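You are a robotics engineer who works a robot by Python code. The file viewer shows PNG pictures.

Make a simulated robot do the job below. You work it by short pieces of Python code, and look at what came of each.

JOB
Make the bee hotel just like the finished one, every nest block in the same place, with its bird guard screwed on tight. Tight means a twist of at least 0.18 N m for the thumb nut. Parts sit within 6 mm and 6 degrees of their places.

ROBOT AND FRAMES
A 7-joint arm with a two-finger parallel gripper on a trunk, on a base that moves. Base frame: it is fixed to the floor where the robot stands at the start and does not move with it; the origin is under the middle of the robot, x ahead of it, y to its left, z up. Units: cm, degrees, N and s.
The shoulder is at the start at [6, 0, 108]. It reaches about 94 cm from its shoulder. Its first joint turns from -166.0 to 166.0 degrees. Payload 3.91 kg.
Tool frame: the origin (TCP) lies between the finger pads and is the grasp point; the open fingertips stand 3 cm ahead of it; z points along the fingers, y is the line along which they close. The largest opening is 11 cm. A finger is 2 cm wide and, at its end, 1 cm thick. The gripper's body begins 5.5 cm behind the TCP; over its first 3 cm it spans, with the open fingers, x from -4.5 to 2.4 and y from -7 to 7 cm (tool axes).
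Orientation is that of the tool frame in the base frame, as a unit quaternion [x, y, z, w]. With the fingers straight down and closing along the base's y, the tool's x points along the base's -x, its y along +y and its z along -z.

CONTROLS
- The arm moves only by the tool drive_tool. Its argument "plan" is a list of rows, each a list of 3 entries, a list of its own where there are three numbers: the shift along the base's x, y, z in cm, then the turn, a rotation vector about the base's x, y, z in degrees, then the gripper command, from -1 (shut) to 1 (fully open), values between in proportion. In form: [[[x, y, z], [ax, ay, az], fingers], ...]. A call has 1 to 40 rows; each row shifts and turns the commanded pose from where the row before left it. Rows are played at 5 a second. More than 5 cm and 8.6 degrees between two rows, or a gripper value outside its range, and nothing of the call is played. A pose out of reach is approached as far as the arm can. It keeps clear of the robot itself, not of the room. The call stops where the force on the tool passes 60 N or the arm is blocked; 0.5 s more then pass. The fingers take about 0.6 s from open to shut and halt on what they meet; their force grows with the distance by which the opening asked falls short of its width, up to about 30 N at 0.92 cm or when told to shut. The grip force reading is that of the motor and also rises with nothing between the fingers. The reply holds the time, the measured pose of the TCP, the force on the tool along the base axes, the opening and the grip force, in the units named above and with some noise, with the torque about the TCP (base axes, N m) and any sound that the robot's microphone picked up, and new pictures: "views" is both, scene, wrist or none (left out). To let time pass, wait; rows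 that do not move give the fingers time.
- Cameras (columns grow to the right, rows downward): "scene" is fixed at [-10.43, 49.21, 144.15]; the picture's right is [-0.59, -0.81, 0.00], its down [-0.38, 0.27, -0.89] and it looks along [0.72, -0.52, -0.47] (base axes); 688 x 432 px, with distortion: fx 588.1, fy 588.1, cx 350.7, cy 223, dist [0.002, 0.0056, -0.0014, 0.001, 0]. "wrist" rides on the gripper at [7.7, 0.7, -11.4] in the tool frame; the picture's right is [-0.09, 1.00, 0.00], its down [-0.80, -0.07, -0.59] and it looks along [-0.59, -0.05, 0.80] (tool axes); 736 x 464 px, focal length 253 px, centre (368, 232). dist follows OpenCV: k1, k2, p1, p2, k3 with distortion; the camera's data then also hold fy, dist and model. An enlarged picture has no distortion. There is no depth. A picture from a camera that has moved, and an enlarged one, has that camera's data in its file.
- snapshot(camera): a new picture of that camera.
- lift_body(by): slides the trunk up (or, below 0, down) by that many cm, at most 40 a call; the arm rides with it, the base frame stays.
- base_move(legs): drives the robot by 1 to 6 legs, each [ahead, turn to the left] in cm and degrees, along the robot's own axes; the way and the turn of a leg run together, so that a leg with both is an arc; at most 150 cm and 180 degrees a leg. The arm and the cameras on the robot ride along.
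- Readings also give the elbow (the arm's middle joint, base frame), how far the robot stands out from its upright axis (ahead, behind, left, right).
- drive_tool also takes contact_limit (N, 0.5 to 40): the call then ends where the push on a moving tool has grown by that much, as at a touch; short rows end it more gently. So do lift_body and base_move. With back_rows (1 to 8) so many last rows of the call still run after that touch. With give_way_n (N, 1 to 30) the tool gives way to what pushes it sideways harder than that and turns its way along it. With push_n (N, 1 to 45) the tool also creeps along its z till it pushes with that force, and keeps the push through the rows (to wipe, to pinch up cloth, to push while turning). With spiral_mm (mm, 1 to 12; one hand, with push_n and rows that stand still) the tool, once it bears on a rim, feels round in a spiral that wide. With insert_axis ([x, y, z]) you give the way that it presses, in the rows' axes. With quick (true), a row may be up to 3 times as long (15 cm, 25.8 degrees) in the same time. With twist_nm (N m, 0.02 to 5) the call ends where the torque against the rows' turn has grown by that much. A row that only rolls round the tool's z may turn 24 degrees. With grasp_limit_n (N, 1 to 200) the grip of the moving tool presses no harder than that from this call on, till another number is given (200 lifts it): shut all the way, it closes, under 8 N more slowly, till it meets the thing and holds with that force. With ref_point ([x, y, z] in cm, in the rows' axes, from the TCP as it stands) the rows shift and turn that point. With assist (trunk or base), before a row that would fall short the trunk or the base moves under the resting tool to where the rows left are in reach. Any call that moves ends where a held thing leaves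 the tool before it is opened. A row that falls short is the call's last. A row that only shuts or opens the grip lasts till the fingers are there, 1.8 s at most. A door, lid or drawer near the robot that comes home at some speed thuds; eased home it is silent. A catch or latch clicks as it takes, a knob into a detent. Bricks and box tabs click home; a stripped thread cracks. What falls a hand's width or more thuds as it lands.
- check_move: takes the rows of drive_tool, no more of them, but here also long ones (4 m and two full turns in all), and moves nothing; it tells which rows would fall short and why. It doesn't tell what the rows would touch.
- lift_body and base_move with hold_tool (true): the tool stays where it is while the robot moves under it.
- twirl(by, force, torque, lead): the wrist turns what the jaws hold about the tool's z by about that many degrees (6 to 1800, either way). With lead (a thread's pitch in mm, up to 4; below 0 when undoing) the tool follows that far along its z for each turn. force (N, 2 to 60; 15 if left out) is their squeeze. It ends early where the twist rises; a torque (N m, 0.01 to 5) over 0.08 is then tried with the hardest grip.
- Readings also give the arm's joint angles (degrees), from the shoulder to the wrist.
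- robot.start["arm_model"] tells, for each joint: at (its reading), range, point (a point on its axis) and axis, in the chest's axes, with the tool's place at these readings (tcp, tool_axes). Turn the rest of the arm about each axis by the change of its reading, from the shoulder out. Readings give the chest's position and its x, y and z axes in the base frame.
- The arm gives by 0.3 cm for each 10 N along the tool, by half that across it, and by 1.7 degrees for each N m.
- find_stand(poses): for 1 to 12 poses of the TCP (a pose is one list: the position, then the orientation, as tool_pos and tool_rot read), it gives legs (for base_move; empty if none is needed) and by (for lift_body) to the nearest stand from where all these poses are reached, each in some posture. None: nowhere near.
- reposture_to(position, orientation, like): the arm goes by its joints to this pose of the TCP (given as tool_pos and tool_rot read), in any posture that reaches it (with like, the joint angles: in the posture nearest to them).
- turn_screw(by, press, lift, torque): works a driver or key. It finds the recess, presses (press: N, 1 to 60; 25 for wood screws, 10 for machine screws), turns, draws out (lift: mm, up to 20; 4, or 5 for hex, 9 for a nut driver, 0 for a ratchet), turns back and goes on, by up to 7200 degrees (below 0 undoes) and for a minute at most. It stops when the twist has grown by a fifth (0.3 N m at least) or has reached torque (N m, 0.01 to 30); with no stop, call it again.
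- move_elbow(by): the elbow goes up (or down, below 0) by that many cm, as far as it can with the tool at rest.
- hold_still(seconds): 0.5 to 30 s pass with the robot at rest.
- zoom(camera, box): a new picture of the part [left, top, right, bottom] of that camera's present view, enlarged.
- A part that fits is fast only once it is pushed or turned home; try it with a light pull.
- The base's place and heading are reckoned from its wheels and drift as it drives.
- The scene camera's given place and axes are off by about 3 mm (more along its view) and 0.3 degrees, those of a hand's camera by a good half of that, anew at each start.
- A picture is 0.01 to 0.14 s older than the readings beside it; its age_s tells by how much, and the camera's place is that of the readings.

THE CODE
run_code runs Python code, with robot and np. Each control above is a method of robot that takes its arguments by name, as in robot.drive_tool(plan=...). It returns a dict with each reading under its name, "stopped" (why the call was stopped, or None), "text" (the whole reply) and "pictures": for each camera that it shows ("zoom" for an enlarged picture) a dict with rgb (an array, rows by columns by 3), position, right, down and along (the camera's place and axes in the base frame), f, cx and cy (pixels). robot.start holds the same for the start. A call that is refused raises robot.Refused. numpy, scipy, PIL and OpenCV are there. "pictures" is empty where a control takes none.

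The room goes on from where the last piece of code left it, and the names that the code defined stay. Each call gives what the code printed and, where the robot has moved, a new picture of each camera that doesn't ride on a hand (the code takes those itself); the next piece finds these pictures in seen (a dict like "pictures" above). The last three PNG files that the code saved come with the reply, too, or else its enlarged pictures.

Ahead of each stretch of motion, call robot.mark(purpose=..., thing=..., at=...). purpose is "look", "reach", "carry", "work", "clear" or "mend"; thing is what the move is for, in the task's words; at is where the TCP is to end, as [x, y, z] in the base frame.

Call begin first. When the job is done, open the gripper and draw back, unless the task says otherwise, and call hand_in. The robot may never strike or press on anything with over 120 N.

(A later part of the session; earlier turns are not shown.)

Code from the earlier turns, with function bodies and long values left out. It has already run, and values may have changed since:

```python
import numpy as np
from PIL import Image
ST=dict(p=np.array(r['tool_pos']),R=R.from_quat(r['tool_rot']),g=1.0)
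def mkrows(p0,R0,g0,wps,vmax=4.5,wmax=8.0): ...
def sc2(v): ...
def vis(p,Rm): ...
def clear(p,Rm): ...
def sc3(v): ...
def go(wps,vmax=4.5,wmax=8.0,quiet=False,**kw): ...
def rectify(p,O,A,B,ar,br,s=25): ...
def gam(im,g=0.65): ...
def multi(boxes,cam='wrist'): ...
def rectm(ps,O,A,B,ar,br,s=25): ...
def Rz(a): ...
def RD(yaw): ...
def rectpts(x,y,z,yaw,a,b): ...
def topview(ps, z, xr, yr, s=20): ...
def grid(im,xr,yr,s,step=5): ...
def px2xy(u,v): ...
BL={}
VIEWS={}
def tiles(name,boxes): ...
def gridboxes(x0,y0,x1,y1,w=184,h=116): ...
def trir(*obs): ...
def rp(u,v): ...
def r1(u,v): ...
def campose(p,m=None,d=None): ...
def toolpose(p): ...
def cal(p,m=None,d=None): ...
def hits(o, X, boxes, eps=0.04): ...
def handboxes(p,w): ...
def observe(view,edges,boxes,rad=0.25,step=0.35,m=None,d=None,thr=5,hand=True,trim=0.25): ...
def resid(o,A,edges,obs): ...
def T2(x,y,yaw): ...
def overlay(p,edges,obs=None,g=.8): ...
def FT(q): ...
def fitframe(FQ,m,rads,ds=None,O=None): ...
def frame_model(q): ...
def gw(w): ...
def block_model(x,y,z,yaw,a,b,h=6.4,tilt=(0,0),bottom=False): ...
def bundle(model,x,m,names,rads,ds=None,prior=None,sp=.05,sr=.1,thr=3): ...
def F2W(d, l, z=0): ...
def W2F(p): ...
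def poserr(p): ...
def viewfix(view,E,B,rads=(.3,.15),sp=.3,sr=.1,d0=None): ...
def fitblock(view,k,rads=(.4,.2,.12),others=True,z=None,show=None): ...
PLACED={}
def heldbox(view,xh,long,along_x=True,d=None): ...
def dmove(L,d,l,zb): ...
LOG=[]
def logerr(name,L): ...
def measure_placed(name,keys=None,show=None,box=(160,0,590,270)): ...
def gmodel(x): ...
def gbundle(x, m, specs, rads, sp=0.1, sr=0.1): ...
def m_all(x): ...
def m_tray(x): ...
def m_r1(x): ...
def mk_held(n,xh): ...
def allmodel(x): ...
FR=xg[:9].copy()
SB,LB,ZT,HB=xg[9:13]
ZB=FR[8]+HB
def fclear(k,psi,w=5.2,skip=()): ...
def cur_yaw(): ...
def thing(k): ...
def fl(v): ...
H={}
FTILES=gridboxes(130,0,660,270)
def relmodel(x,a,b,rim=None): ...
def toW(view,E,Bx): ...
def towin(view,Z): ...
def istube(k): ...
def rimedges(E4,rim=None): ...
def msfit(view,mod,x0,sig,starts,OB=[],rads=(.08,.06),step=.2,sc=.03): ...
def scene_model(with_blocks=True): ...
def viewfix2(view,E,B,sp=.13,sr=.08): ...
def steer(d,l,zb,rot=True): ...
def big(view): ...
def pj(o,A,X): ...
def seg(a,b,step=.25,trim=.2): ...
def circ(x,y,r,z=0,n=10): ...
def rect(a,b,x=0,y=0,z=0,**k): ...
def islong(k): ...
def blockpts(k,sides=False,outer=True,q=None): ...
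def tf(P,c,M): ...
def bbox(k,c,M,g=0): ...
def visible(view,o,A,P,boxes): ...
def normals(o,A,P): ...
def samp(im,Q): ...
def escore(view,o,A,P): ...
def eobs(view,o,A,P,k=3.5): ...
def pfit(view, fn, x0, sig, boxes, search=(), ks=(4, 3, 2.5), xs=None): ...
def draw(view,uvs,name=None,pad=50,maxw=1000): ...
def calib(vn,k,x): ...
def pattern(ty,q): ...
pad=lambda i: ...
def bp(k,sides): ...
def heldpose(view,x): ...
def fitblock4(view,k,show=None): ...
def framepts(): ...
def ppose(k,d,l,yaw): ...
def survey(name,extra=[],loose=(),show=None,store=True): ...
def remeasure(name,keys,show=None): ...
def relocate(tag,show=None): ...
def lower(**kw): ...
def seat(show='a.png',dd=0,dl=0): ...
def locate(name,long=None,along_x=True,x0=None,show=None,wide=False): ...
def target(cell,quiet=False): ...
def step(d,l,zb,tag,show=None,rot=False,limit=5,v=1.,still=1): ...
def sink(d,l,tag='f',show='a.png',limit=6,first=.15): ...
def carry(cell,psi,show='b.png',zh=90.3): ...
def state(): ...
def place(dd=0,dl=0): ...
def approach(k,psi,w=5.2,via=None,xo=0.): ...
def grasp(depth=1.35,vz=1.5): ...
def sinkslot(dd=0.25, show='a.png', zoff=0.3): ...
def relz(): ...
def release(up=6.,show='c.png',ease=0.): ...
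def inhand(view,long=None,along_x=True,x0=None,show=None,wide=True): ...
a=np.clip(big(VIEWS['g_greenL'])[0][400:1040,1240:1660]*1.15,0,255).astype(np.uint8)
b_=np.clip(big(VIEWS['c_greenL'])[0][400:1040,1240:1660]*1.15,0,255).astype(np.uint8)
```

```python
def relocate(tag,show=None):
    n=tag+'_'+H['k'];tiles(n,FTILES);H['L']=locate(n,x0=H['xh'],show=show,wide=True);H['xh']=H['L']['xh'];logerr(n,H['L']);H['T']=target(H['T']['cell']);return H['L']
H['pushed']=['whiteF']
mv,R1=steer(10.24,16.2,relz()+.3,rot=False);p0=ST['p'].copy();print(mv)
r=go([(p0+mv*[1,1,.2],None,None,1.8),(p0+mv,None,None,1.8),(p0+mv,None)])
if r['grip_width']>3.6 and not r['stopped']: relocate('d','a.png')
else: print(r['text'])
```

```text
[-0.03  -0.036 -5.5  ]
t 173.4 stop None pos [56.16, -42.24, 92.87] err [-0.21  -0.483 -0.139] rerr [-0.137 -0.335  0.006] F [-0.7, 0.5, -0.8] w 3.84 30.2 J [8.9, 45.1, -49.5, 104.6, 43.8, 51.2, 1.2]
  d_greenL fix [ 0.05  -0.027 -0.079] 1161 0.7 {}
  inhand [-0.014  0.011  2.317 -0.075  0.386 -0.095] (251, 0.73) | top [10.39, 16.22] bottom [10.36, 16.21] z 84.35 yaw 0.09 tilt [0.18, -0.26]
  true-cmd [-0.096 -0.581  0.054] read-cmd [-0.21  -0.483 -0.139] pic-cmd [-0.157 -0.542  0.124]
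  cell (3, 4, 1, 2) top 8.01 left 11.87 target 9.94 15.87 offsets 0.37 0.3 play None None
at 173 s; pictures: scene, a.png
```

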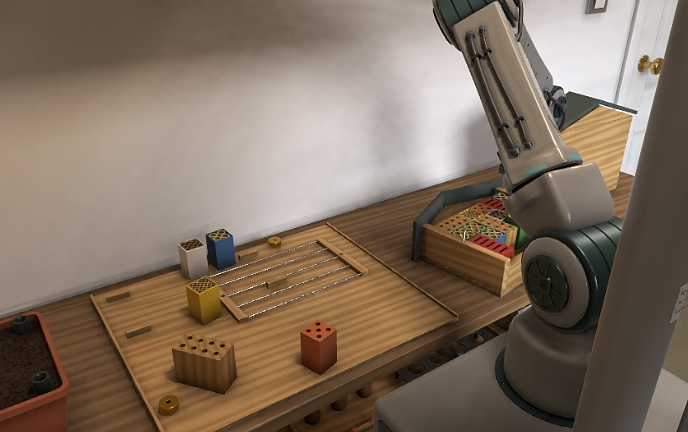

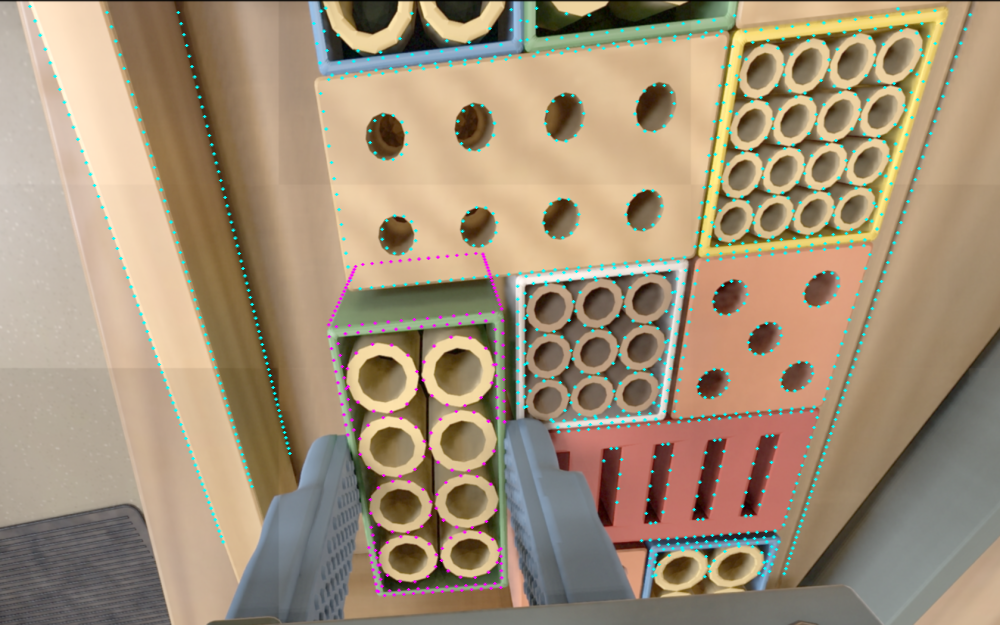

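```python
m=seat('a.png',dd=0,dl=0)
if m.max()<.13 and np.hypot(*H['F'][:2])<1.9 and H['F'][2]<2: release();state()
```

```text
seat move [ 0.381  0.407 -0.373]
t 174.3 stop None pos [56.56, -41.87, 92.52] err [-0.191 -0.519 -0.116] rerr [-0.137 -0.335  0.006] F [-0.9, -0.7, 1.1] w 3.84 29.8 J [8.6, 45.5, -49.2, 104.5, 44.1, 51.0, 1.8]
  s_greenL fix [ 0.093 -0.057 -0.114] 1117 0.72 {'whiteF': ([5.99, 13.84, 0.05], [-0.07, -0.01, 0.01])}
  inhand [-0.015  0.009  2.321  0.005  0.362 -0.154] (251, 0.75) | top [9.94, 15.98] bottom [9.92, 15.97] z 83.99 yaw 0.14 tilt [0.06, -0.18]
  true-cmd [-0.065 -0.673  0.073] read-cmd [-0.191 -0.519 -0.116] pic-cmd [-0.16  -0.609  0.181]
  cell (3, 4, 1, 2) top 7.94 left 11.88 target 9.94 15.87 offsets 0.35 0.31 play None None
  off target [-0.009  0.106] release z 84.02 force [-1.42  0.36  1.09]
t 175.8 stop None pos [56.73, -41.81, 98.75] err [-0.021 -0.459  0.114] rerr [-0.149 -0.174  0.006] F [0.3, 0.4, -0.1] w 5.23 0.0 J [5.2, 41.0, -54.7, 102.2, 39.3, 57.8, 5.2]
  r_greenL fix [-0.021 -0.081  0.027] 1675 0.81 {'whiteF': ([5.98, 13.86, 0.28], [-0.0, 0.01, 0.23]), 'redL': ([3.98, 17.83, -0.09], [0.06, -0.02, -0.1]), 'greenL': ([9.97, 16.02, -0.17], [0.04, 0.04, -0.32])}
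{'woodR': [1.91, 3.92, 0.05], 'yellowF': [1.96, 9.91, 0.06], 'orangeL': [1.96, 13.87, -0.02], 'greenR': [5.89, 4.01, 0.15], 'blueL': [9.85, 6.02, 0.02], 'redR': [12.01, 2.02, 0.23], 'woodM': [7.95, 9.94, 0.18], 'whiteF': [5.98, 13.86, 0.28], 'redL': [3.98, 17.83, -0.09], 'blueR': [1.95, 21.93, -0.09], 'orangeR': [5.97, 22.06, 0.26], 'greenL': [9.97, 16.02, -0.17]}
at 176 s; pictures: scene, a.png, c.png
```

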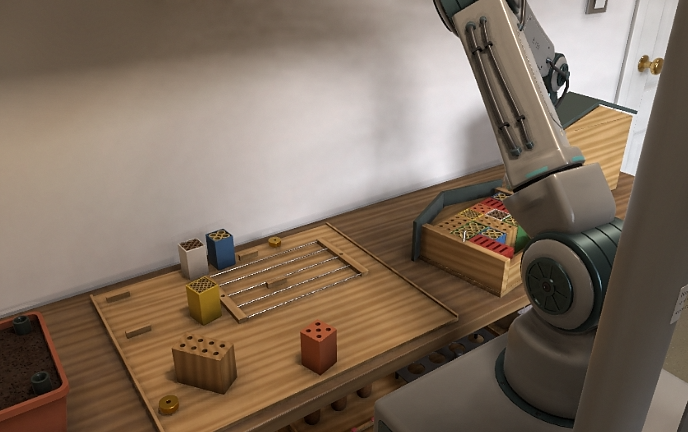

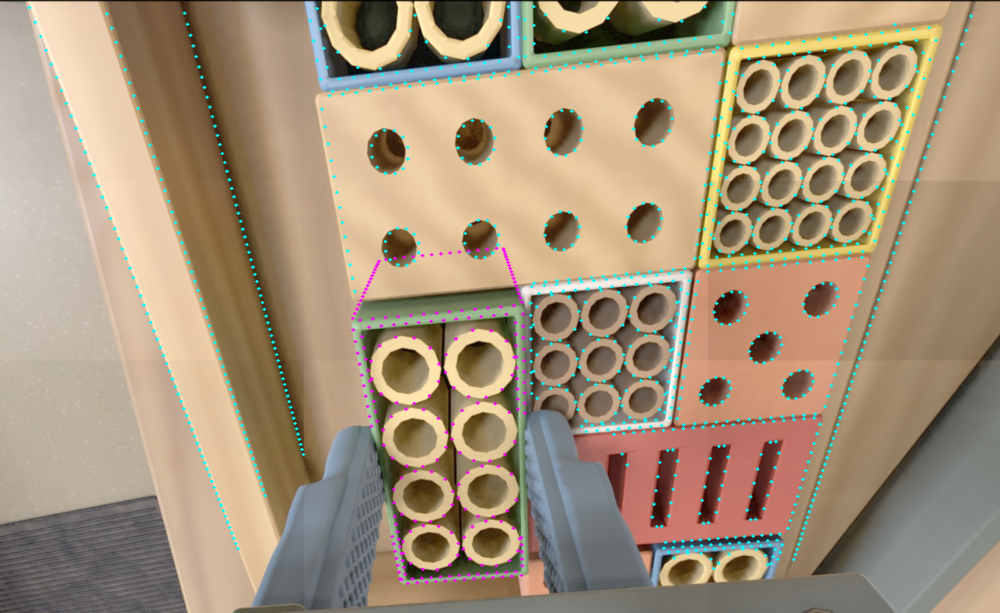

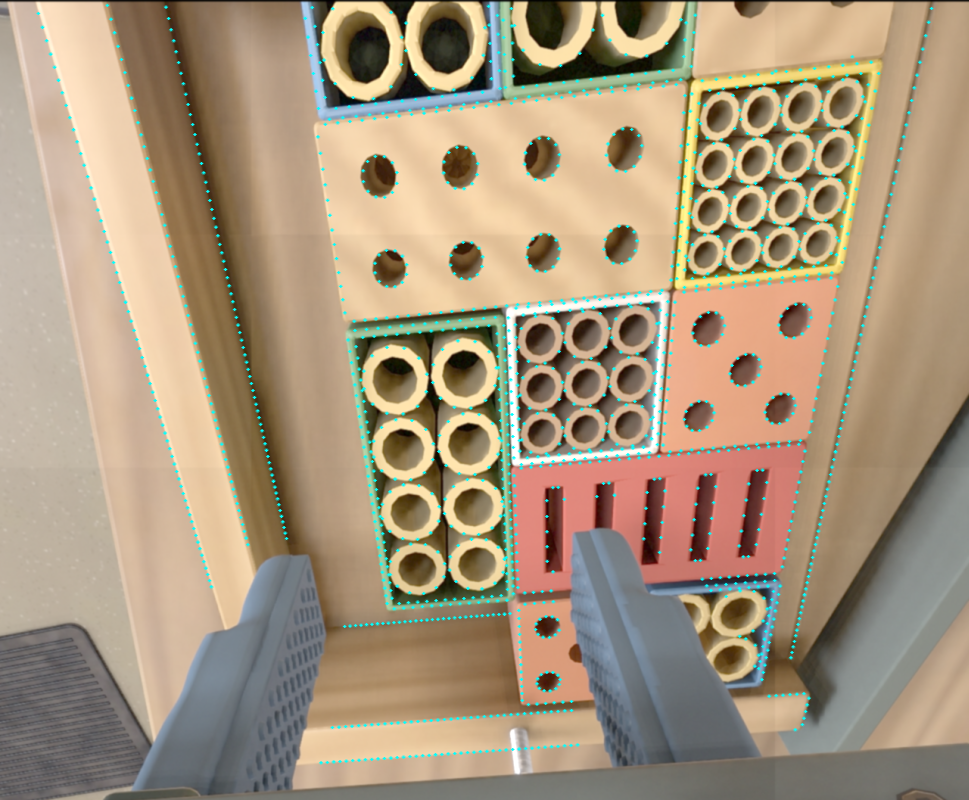

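```python
if approach('yellowB',BL['yellowB']['yaw']-90) and grasp(1.5):
    carry((3,6,1,1),-90,zh=90.7)
```

```text
t 179.6 stop None pos [71.49, 20.67, 93.68] err [-0.032 -0.487 -0.02 ] rerr [-0.233 -0.107 -0.21 ] F [-0.3, -0.6, -0.1] w 5.23 0.0 J [-59.6, 52.5, -49.6, 88.1, 43.9, 60.2, 75.6]
yellowB fit [71.441 20.899 11.148 89.355] 279 0.9 shift [0.049 0.042] -1.15
t 181.3 stop None pos [71.4, 20.98, 90.84] err [ 0.026 -0.494  0.07 ] rerr [-0.161 -0.016 -0.031] F [0.3, -0.5, -0.1] w 3.83 30.5 J [-59.5, 55.4, -48.7, 88.3, 46.4, 58.2, 75.5]
in hand [-0.087  0.013  1.579 -0.255 -0.068  0.063] (231, 0.87) depth 1.42
  cell (3, 6, 1, 1) top 7.93 left 19.97 target 9.94 22.05 offsets 0.35 0 play None 0.12
t 186.3 stop None pos [56.89, -47.95, 98.62] err [-0.319 -0.502 -0.022] rerr [-0.224 -0.26   0.081] F [0.4, -0.4, -1.4] w 3.83 30.1 J [14.4, 46.0, -52.3, 91.8, 40.1, 62.3, 3.0]
  c_yellowB fix [ 0.081 -0.022  0.023] 1137 0.8 {}
  inhand [-0.073  0.015  1.772 -0.009  0.063 -0.142] (230, 0.88) | top [10.53, 22.2] bottom [10.51, 22.21] z 90.58 yaw 0.26 tilt [-0.1, -0.19]
  true-cmd [-0.186 -0.764  0.105] read-cmd [-0.319 -0.502 -0.022] pic-cmd [-0.279 -0.747  0.085]
  cell (3, 6, 1, 1) top 7.92 left 19.99 target 9.94 22.05 offsets 0.35 0 play None 0.11
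at 186 s; pictures: scene, a.png, b.png
```

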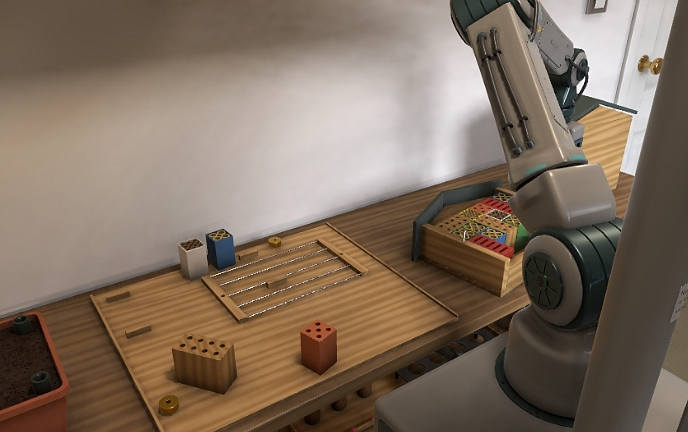

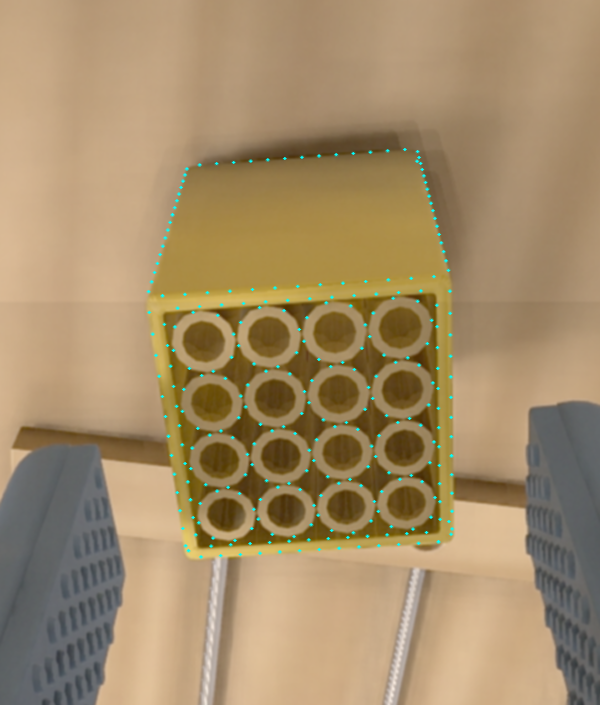

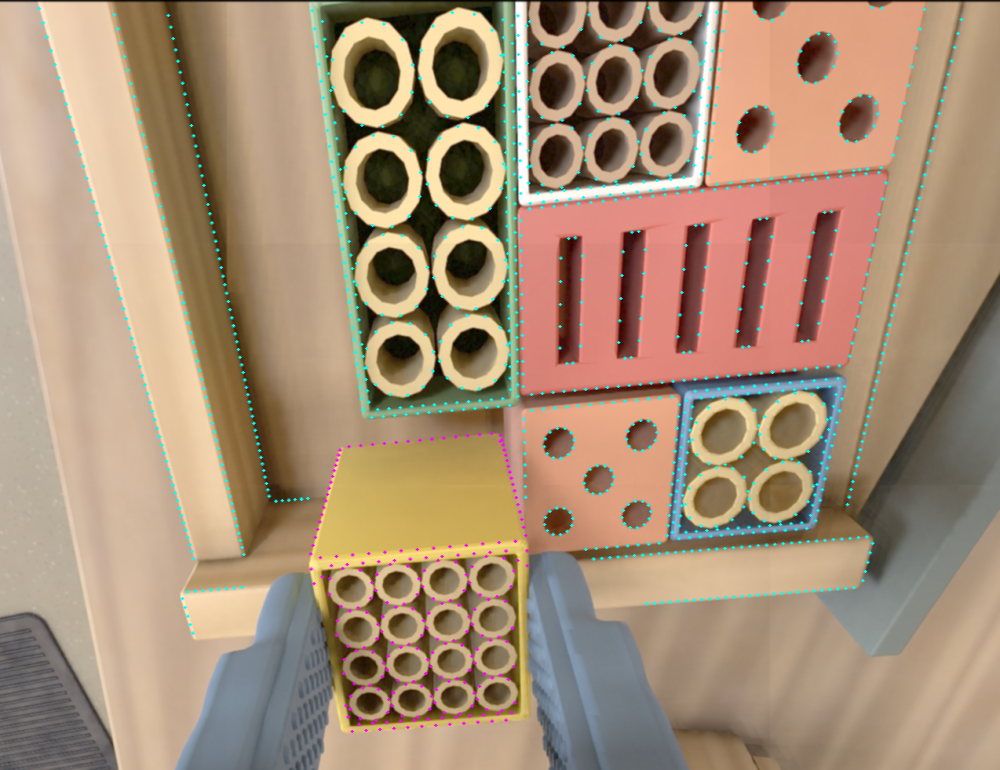

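```python
ok=step(10.28,22.08,89.95,'e',show='a.png',rot=True,limit=None,v=.5)
```

```text
step [ 0.225  0.156 -0.631]
t 187.1 stop None pos [57.24, -47.85, 97.95] err [-0.194 -0.558 -0.061] rerr [-0.038 -0.258 -0.272] F [0.3, -0.2, 0.1] w 3.83 30.2 J [14.2, 46.6, -51.9, 91.9, 40.6, 61.7, 3.7]
  e_yellowB fix [ 0.112 -0.074 -0.087] 1125 0.76 {}
  inhand [-0.081  0.015  1.785  0.044  0.128 -0.091] (232, 0.86) | top [10.16, 22.03] bottom [10.15, 22.04] z 89.86 yaw -0.37 tilt [-0.07, -0.11]
  true-cmd [-0.071 -0.693  0.03 ] read-cmd [-0.194 -0.558 -0.061] pic-cmd [-0.199 -0.624  0.12 ]
  cell (3, 6, 1, 1) top 7.92 left 19.98 target 9.94 22.05 offsets 0.35 0 play None 0.12
at 187 s; pictures: scene, a.png
```

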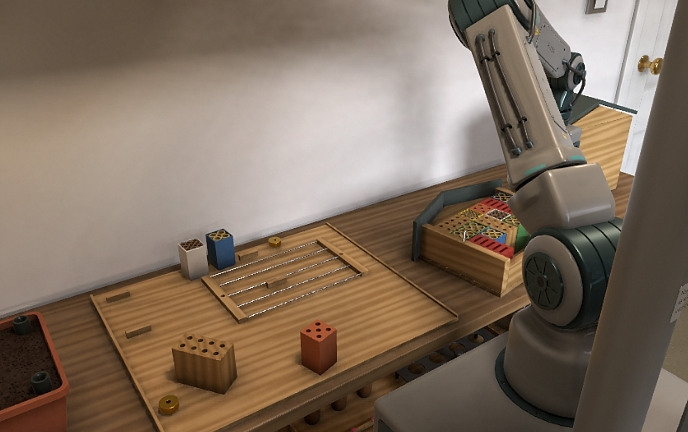

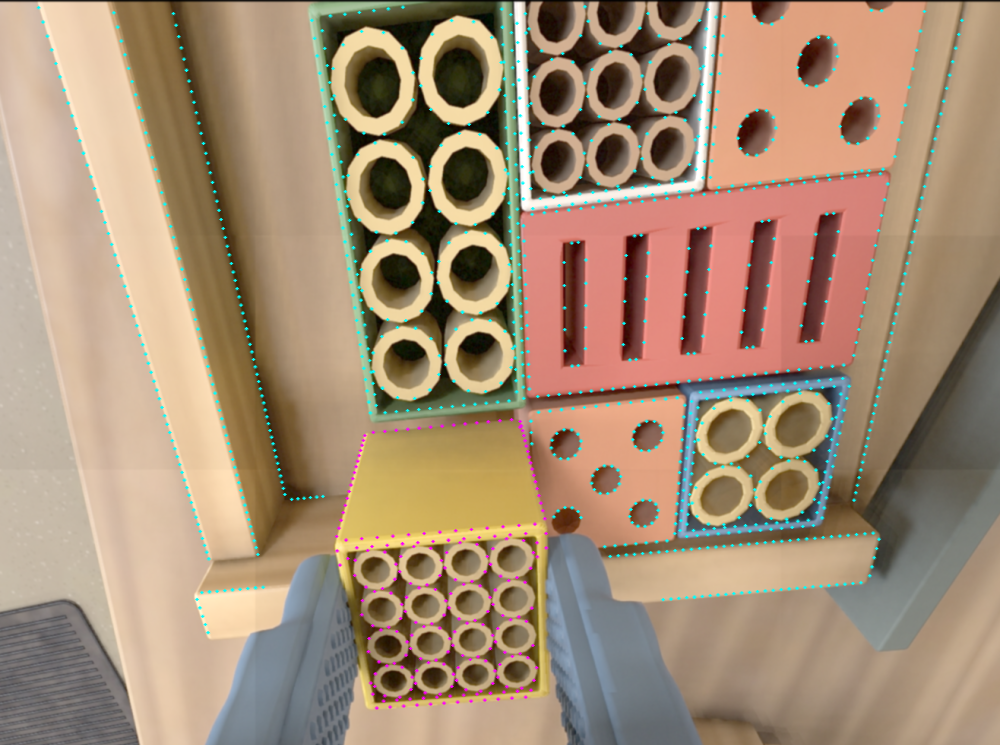

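```python
p0=ST['p'].copy();dz=relz()+.25-H['L']['bot'][2]
r=go([(p0+[0,-.02,-1.],Rz(.2)*ST['R'],None,.4),(p0+[0,-.03,dz],None,None,1.),(p0+[0,-.03,dz],None)],contact_limit=5)
relocate('d','a.png')
if not r['stopped']:
    m=seat(None,dd=-.02)
    if abs(m[0])<.13 and np.hypot(*H['F'][:2])<1.9 and H['F'][2]<2: release();state()
```

```text
t 189.7 stop None pos [57.25, -47.87, 92.83] err [-0.184 -0.548 -0.129] rerr [-0.199 -0.27   0.013] F [0.1, 0.1, 0.0] w 3.83 30.2 J [16.1, 50.2, -48.1, 93.7, 43.5, 56.3, 1.2]
  d_yellowB fix [ 0.111 -0.034 -0.17 ] 1055 0.7 {}
  inhand [-0.083  0.015  1.788  0.119  0.017 -0.038] (231, 0.76) | top [10.14, 22.03] bottom [10.14, 22.07] z 84.66 yaw 0.13 tilt [-0.34, -0.04]
  true-cmd [-0.051 -0.648 -0.121] read-cmd [-0.184 -0.548 -0.129] pic-cmd [-0.161 -0.604  0.042]
  cell (3, 6, 1, 1) top 7.93 left 19.99 target 9.94 22.06 offsets 0.35 0 play None 0.11
seat move [ 0.22   0.024 -0.149]
t 190.4 stop None pos [57.48, -47.85, 92.63] err [-0.174 -0.552 -0.18 ] rerr [-0.199 -0.27   0.013] F [-0.5, 0.4, 0.5] w 3.83 30.3 J [16.2, 50.5, -48.0, 93.3, 43.6, 56.4, 1.4]
  s_yellowB fix [ 0.074 -0.183 -0.072] 1035 0.71 {}
  inhand [-0.083  0.015  1.789  0.187  0.107 -0.05 ] (231, 0.77) | top [9.93, 22.12] bottom [9.94, 22.13] z 84.53 yaw 0.1 tilt [-0.13, 0.05]
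  true-cmd [-0.054 -0.733 -0.093] read-cmd [-0.174 -0.552 -0.18 ] pic-cmd [-0.129 -0.538 -0.029]
  cell (3, 6, 1, 1) top 7.93 left 20.0 target 9.94 22.06 offsets 0.35 0 play None 0.11
  off target [-0.002  0.062] release z 84.56 force [0.07 0.31 0.13]
t 192.1 stop None pos [57.36, -47.71, 98.85] err [-0.294 -0.412  0.04 ] rerr [-0.199 -0.27   0.013] F [-0.3, 0.0, -0.6] w 5.23 0.1 J [13.6, 45.9, -52.6, 91.7, 40.0, 62.6, 3.7]
  r_yellowB fix [ 0.146 -0.132 -0.072] 1456 0.84 {'yellowB': ([9.9, 22.13, 0.1], [-0.04, 0.0, 0.0])}
{'woodR': [1.91, 3.92, 0.05], 'yellowF': [1.96, 9.91, 0.06], 'orangeL': [1.97, 13.92, -0.07], 'greenR': [5.89, 4.01, 0.15], 'blueL': [9.85, 6.02, 0.02], 'redR': [12.01, 2.02, 0.23], 'woodM': [7.95, 9.94, 0.18], 'whiteF': [5.96, 13.91, 0.02], 'redL': [3.99, 17.84, 0.1], 'blueR': [1.98, 21.97, -0.07], 'orangeR': [5.96, 22.05, 0.25], 'greenL': [9.93, 16.07, -0.17], 'yellowB': [9.9, 22.13, 0.1]}
at 192 s; pictures: scene, a.png, c.png
```

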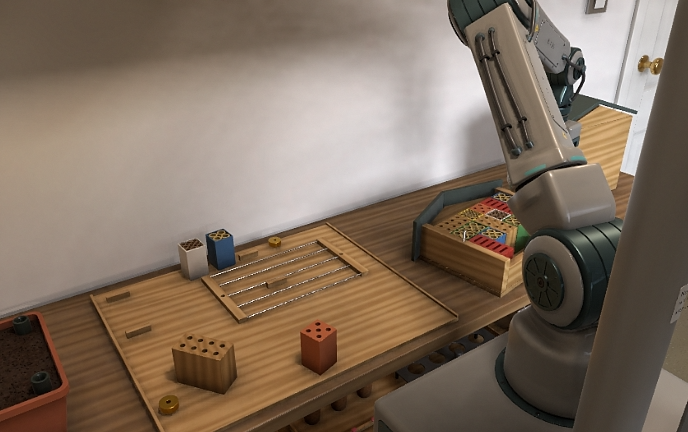

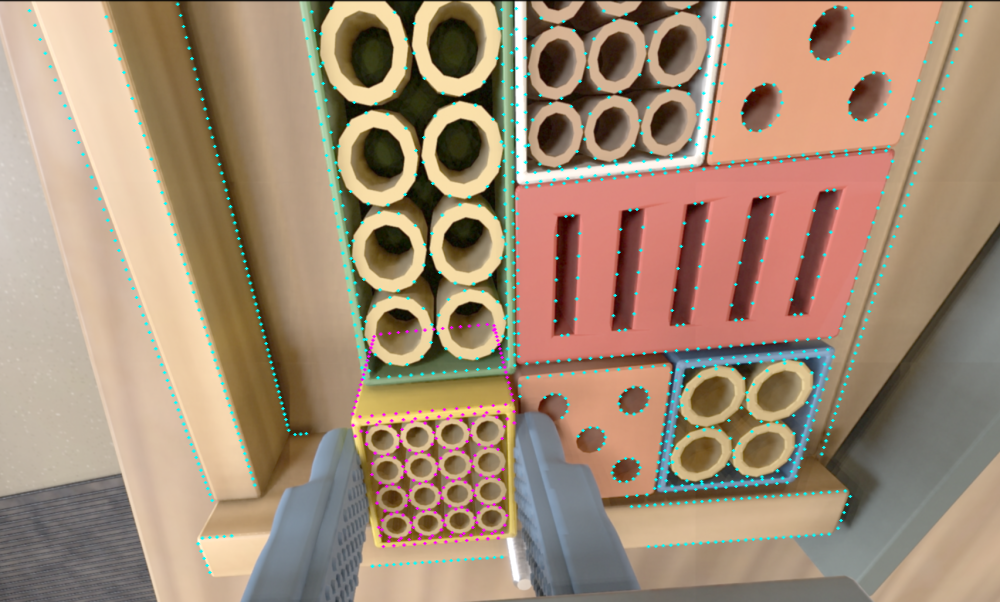

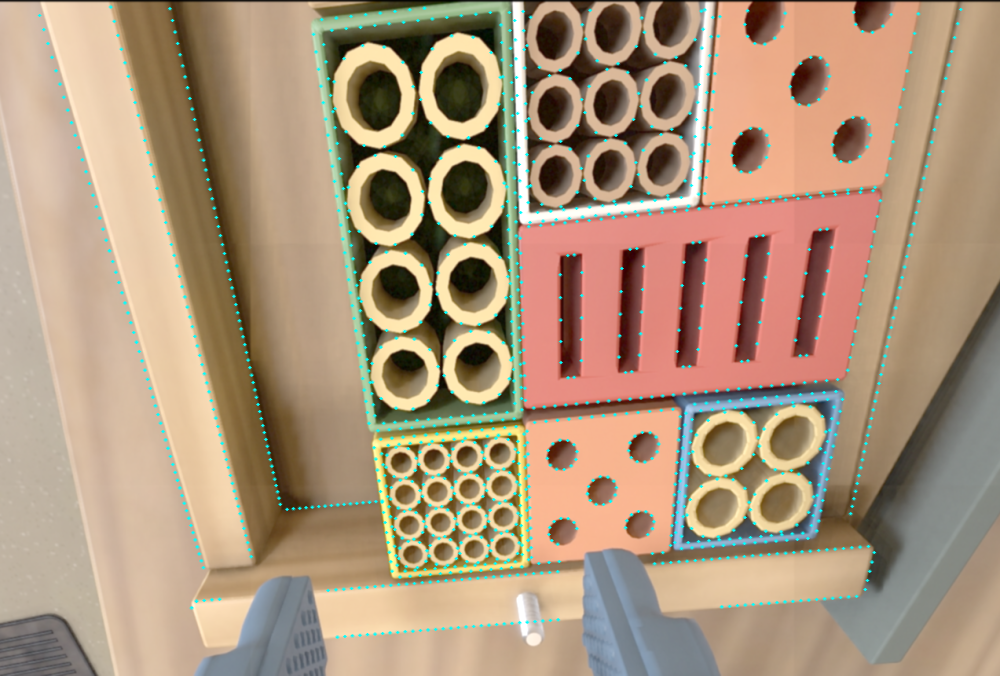

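```python
def carry(cell,psi,show='b.png',zh=90.3):
    k=H['k'];T=target(cell);H['T']=T;H['ppsi']=psi;H['pushed']=[];xh=H['xh'];R1=RD(FR[2]+psi)
    off=R1.apply(xh[:3]+[0,0,HB]);ff=np.median([g[2] for g in LOG if g[0][0]=='c'][-3:],0)
    hov=F2W(T['d']+T['od'],T['l']+T['ol'],zh)-off-ff
    robot.mark(purpose='carry',thing=thing(k),at=fl(F2W(T['d'],T['l'],ZB+3.3)))
    p0=ST['p'].copy();y0=cur_yaw();u=hov-p0;u[2]=0;n=np.linalg.norm(u);u/=n;zc=hov[2]+2.7
    wps=[(p0+[0,0,.7],None),(p0+[0,0,2.2],None),(p0+[0,0,7.6],None,None,2),(np.r_[(p0+u*1.2)[:2],zc-.8],None),(np.r_[(p0+u*3.6)[:2],zc],RD(y0+np.clip(FR[2]+psi-y0,-4,4))),(np.r_[(hov-u*2.2)[:2],zc],R1,None,3.6),(np.r_[hov[:2],zc-.5],None),(hov,None,None,1.1),(hov,None)]
    r=go(wps);del BL[k]
    assert not r['stopped']
    relocate('c',show)
FFA=np.array([.05,.48,0])
for k in('whiteB','blueM'): BL[k]['xy']=BL[k]['xy']+[.1,0]
ok=approach('whiteB',BL['whiteB']['yaw'],w=4.7,xo=.5)
VIEWS['h_whiteB']['ps']+=multi(gridboxes(150,70,330,270))
x,n,q=fitblock4(VIEWS['h_whiteB'],'blueM',show='b.png');print('blueM',x,n,q,'gap',np.linalg.norm(x[:2]-H['x'][:2])-3.9)
```

```text
t 196.0 stop None pos [84.67, 16.51, 93.75] err [-0.241 -0.595  0.05 ] rerr [-0.114 -0.115 -0.131] F [0.1, 0.7, 0.2] w 4.72 0.2 J [-33.1, 61.1, -29.1, 55.3, 26.9, 69.1, 6.3]
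whiteB fit [85.386 16.983  1.948 89.42 ] 223 0.86 shift [0.025 0.351] 1.13
blueM [85.838 11.17   3.455 89.408] 140 0.83 gap 1.9308550463132366
at 196 s; pictures: scene, a.png, b.png
```

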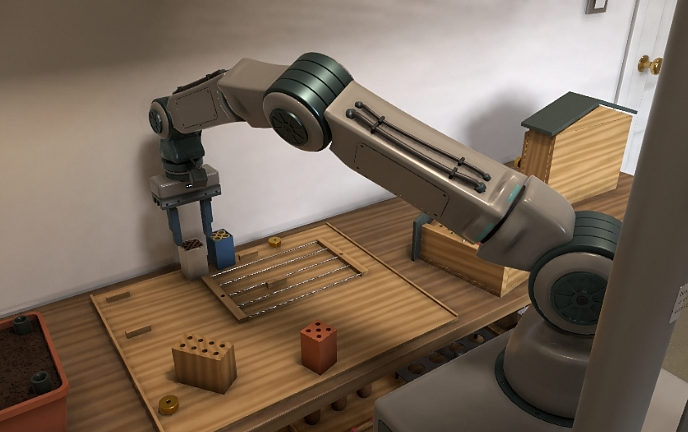

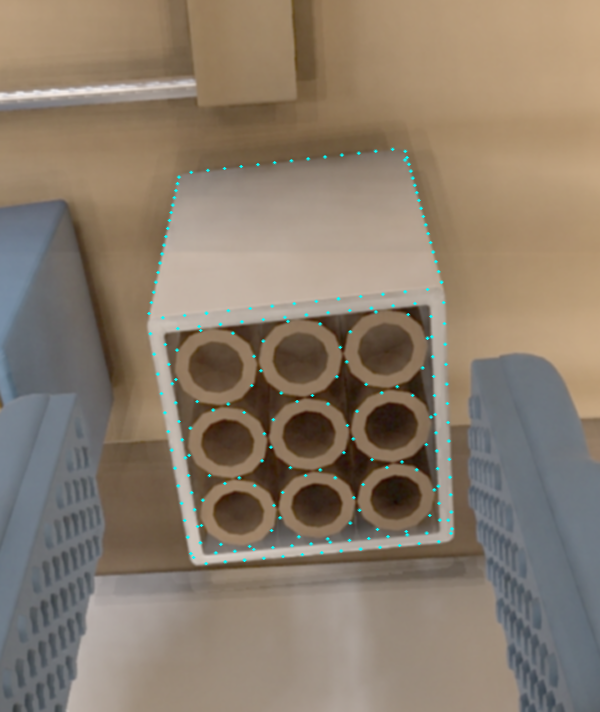

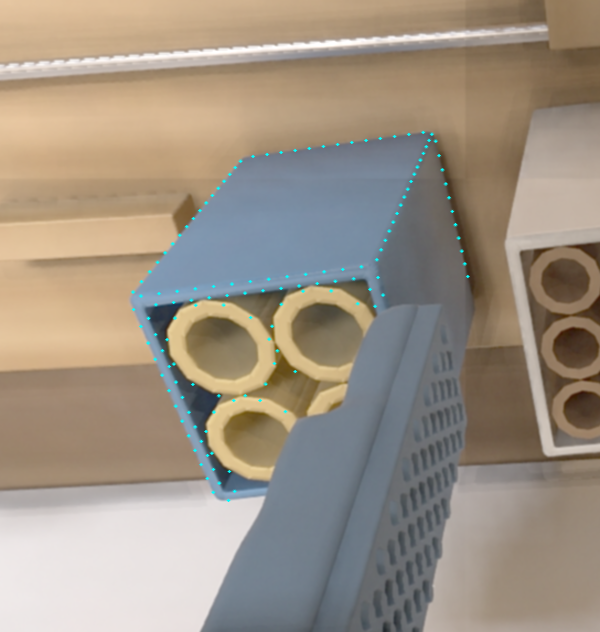

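```python
BL['blueM'].update(xy=x[:2],yaw=x[2])
if grasp(1.55,vz=1.0):
    carry((4,2,1,1),0,zh=90.3)
```

```text
t 197.8 stop None pos [85.0, 16.94, 90.88] err [ 0.053 -0.51   0.073] rerr [-0.    -0.     0.024] F [0.4, 0.8, 0.1] w 3.8 29.8 J [-33.3, 64.0, -29.4, 54.6, 28.3, 67.3, 4.6]
in hand [-0.373  0.018  1.483 -0.326 -0.223  0.18 ] (172, 0.78) depth 1.52
  cell (4, 2, 1, 1) top 11.8 left 3.99 target 13.97 5.95 offsets 0 0.34 play 0.22 None
t 203.4 stop None pos [50.42, -33.13, 98.07] err [-0.258 -0.595 -0.076] rerr [ 0.017 -0.229 -0.446] F [1.0, -1.3, -0.1] w 3.8 29.9 J [5.9, 21.9, -41.4, 123.3, 21.9, 41.9, -70.8]
  c_whiteB fix [ 0.224  0.005 -0.013] 1022 0.74 {'redR': ([11.95, 2.06, 0.3], [-0.06, 0.04, 0.07]), 'orangeR': ([5.91, 22.06, 0.27], [-0.05, 0.01, 0.02]), 'greenL': ([9.86, 16.04, -0.27], [-0.07, -0.03, -0.1])}
  inhand [-0.382  0.015  1.526 -0.407 -0.189  0.135] (170, 0.82) | top [14.17, 6.37] bottom [14.12, 6.33] z 90.15 yaw -0.72 tilt [0.45, -0.43]
  true-cmd [ 0.027 -0.717 -0.078] read-cmd [-0.258 -0.595 -0.076] pic-cmd [-0.2   -0.713 -0.068]
  cell (4, 2, 1, 1) top 11.8 left 4.03 target 13.97 5.95 offsets 0 0.38 play 0.22 None
at 203 s; pictures: scene, b.png
```

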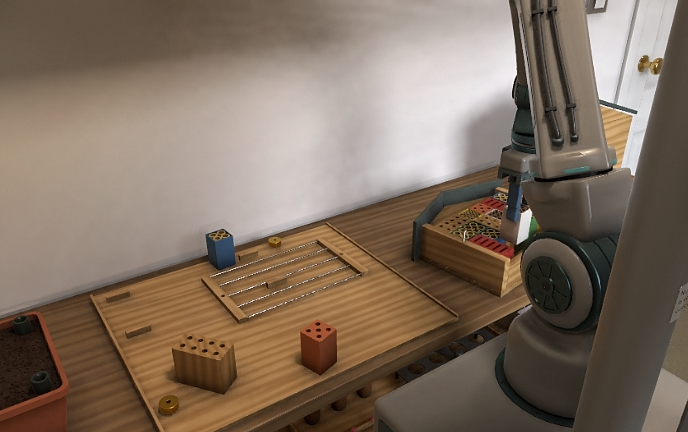

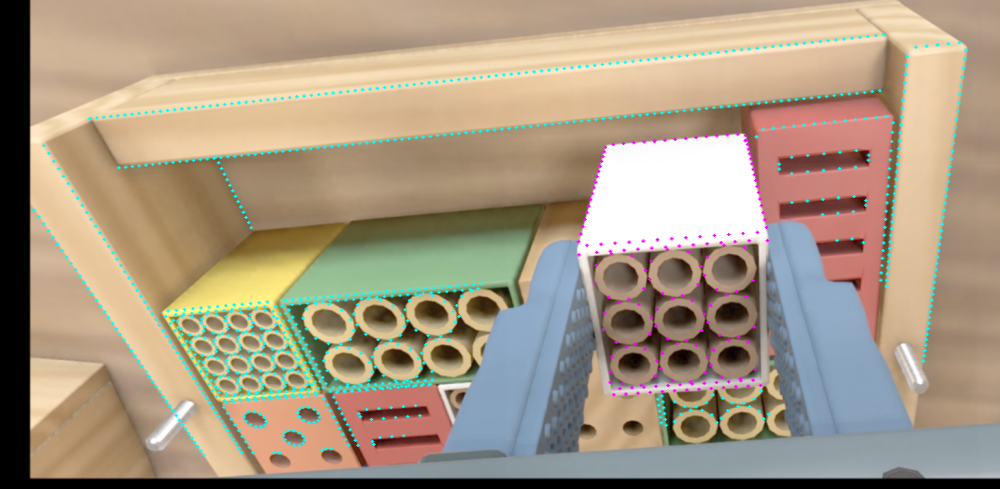

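```python
def row4(l_in,dfin=14.0,dl=0.,show='a.png'):
    if not step(dfin+.1,l_in,88.4,'e',rot=True,limit=5): return False
    p0=ST['p'].copy();L=H['L'];mv=F2W(dfin-.02,l_in-.03,relz()+.15)-L['bot'];print('sink',mv)
    r=go([(p0+np.r_[mv[:2],-.15],Rz(-.7*L['yaw'])*ST['R'],None,1),(p0+mv,None,None,1.),(p0+mv,None)],contact_limit=6)
    relocate('d',show)
    if r['stopped']: return False
    T=H['T'];cur=W2F((H['L']['top']+H['L']['bot'])/2)[0]
    m=seat(show,dd=np.clip(cur,dfin-.05,dfin+.08)-T['d'],dl=dl)
    return abs(m[1])<.14 and np.hypot(*H['F'][:2])<1.9 and H['F'][2]<2
if row4(6.3,dl=0.0): release();state()
```

```text
step [ 0.047  0.068 -1.75 ]
t 204.5 stop None pos [50.68, -33.09, 96.27] err [-0.045 -0.623 -0.126] rerr [-0.239 -0.135 -0.11 ] F [0.4, 0.6, 0.2] w 3.8 30.2 J [7.1, 23.8, -39.6, 124.1, 23.4, 39.3, -72.6]
  e_whiteB fix [ 0.176 -0.018 -0.095] 953 0.75 {}
  inhand [-0.38   0.014  1.519 -0.443 -0.197  0.104] (171, 0.85) | top [14.06, 6.29] bottom [14.04, 6.3] z 88.46 yaw 0.19 tilt [0.02, -0.23]
  true-cmd [ 0.087 -0.684 -0.021] read-cmd [-0.045 -0.623 -0.126] pic-cmd [-0.089 -0.661  0.074]
  cell (4, 2, 1, 1) top 11.8 left 4.03 target 13.97 5.95 offsets 0 0.38 play 0.22 None
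sink [ 0.051  0.034 -3.486]
t 206.5 stop None pos [50.88, -32.94, 93.05] err [ 0.104 -0.508  0.14 ] rerr [-0.239 -0.135  0.022] F [-0.3, 1.2, -0.3] w 3.8 30.0 J [9.7, 28.1, -36.6, 125.0, 28.7, 35.0, -76.8]
  d_whiteB fix [ 0.17   0.068 -0.009] 665 0.69 {}
  inhand [-0.378  0.016  1.511 -0.409 -0.439  0.078] (171, 0.73) | top [13.82, 6.25] bottom [13.78, 6.25] z 85.06 yaw 0.24 tilt [0.09, -0.36]
  true-cmd [ 0.269 -0.644  0.057] read-cmd [ 0.104 -0.508  0.14 ] pic-cmd [ 0.094 -0.707  0.063]
  cell (4, 2, 1, 1) top 11.78 left 4.04 target 13.96 5.95 offsets 0 0.39 play 0.23 None
seat move [-0.189  0.274 -0.277]
t 207.3 stop None pos [50.59, -32.87, 92.55] err [ 0.004 -0.712 -0.083] rerr [-0.239 -0.135  0.022] F [0.3, 0.4, -0.8] w 3.8 29.9 J [9.9, 28.2, -36.2, 125.7, 29.1, 34.2, -77.2]
  s_whiteB fix [ 0.158 -0.037 -0.143] 584 0.71 {'blueL': ([9.79, 6.01, 0.04], [-0.05, -0.0, 0.01])}
  inhand [-0.379  0.015  1.51  -0.411 -0.596  0.089] (171, 0.7) | top [14.04, 6.01] bottom [13.97, 6.01] z 84.72 yaw 0.23 tilt [0.08, -0.59]
  true-cmd [ 0.209 -0.712 -0.011] read-cmd [ 0.004 -0.712 -0.083] pic-cmd [ 0.05  -0.666  0.132]
  cell (4, 2, 1, 1) top 11.74 left 4.04 target 13.94 5.95 offsets 0 0.39 play 0.25 None
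  off target [0.066 0.063] release z 84.84 force [-0.2   0.08 -0.41]
t 208.8 stop None pos [50.36, -32.75, 98.61] err [-0.226 -0.592 -0.023] rerr [-0.116 -0.24   0.022] F [0.5, 0.3, -0.1] w 5.2 0.0 J [4.5, 20.9, -42.1, 123.7, 20.5, 42.1, -69.9]
  r_whiteB fix [ 0.212  0.083 -0.117] 1483 0.76 {'blueL': ([9.74, 6.0, 0.1], [-0.04, -0.01, 0.06]), 'whiteB': ([13.97, 6.03, -0.15], [-0.04, 0.02, -0.38])}
{'woodR': [1.91, 3.92, 0.05], 'yellowF': [1.96, 9.91, 0.06], 'orangeL': [1.97, 13.92, -0.07], 'greenR': [5.82, 4.0, 0.19], 'blueL': [9.74, 6.0, 0.1], 'redR': [11.92, 2.08, 0.41], 'woodM': [7.94, 9.95, 0.11], 'whiteF': [5.96, 13.91, 0.02], 'redL': [3.97, 17.82, -0.08], 'blueR': [1.98, 21.97, -0.07], 'orangeR': [5.86, 22.05, 0.27], 'greenL': [9.81, 16.04, -0.3], 'yellowB': [9.84, 22.08, 0.21], 'whiteB': [13.97, 6.03, -0.15]}
at 209 s; pictures: scene, a.png, c.png
```

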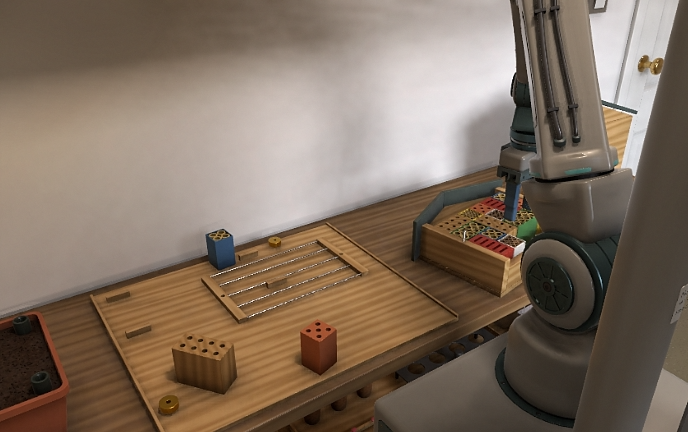

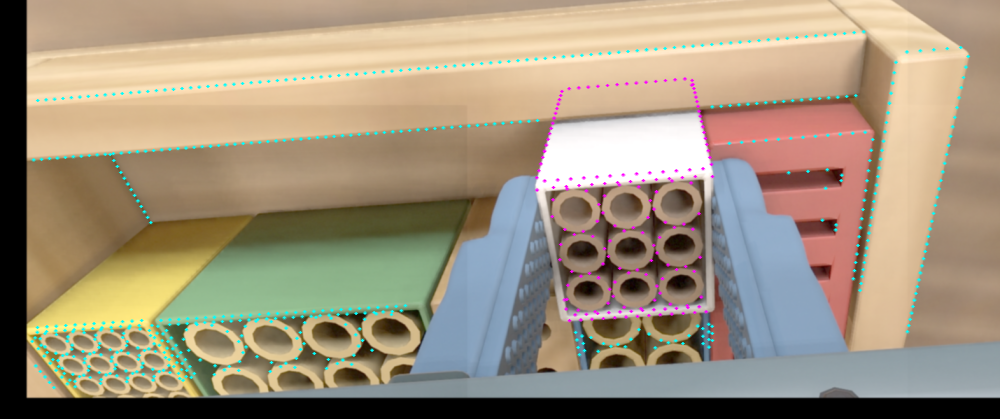

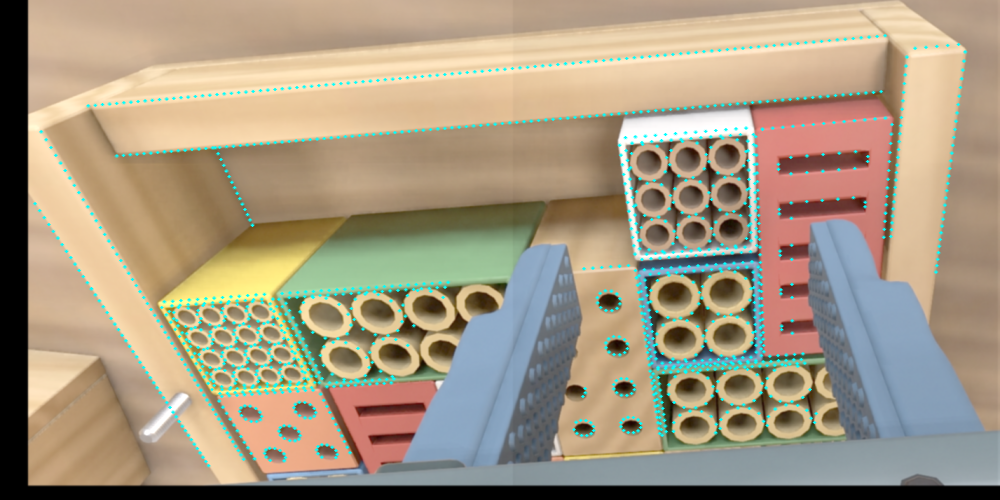

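```python
if approach('orangeF',BL['orangeF']['yaw']) and grasp(1.55):
    carry((4,3,1,1),0,zh=90.3)
```

```text
t 211.7 stop None pos [50.05, 11.43, 93.71] err [ 0.008 -0.611  0.01 ] rerr [ 0.032 -0.227 -0.261] F [0.2, 0.5, 0.2] w 5.2 0.0 J [-54.7, 17.9, -25.3, 135.7, 15.7, 28.7, -0.2]
orangeF fit [49.939 11.504 15.41  89.456] 161 0.89 shift [-0.053 -0.057] -0.84
t 213.5 stop None pos [49.8, 11.67, 90.66] err [-0.069 -0.701 -0.096] rerr [ 0.031 -0.227 -0.265] F [0.2, -0.5, 0.7] w 3.87 30.0 J [-51.7, 22.3, -21.4, 136.5, 20.1, 23.7, -3.0]
in hand [-0.067  0.017  1.447  0.215  0.351 -0.031] (137, 0.88) depth 1.55
  cell (4, 3, 1, 1) top 11.89 left 7.98 target 14.01 9.91 offsets 0 0.37 play 0.17 None
t 218.4 stop None pos [51.48, -36.9, 98.11] err [-0.062 -0.532  0.   ] rerr [ 0.009 -0.114 -0.446] F [-0.3, 0.5, -1.2] w 3.87 30.2 J [6.4, 27.8, -46.2, 117.1, 27.8, 46.3, -78.2]
  c_orangeF fix [ 0.127 -0.072 -0.159] 1259 0.74 {'whiteF': ([5.94, 13.87, 0.02], [-0.02, -0.04, -0.01])}
  inhand [-0.069  0.017  1.885  0.161  0.832 -0.064] (138, 0.86) | top [14.11, 10.19] bottom [14.18, 10.21] z 89.91 yaw -0.38 tilt [-0.3, 0.63]
  true-cmd [ 0.111 -0.608  0.074] read-cmd [-0.062 -0.532  0.   ] pic-cmd [-0.015 -0.532  0.234]
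  cell (4, 3, 1, 1) top 11.89 left 7.98 target 14.01 9.91 offsets 0 0.37 play 0.18 None
at 218 s; pictures: scene, a.png, b.png
```

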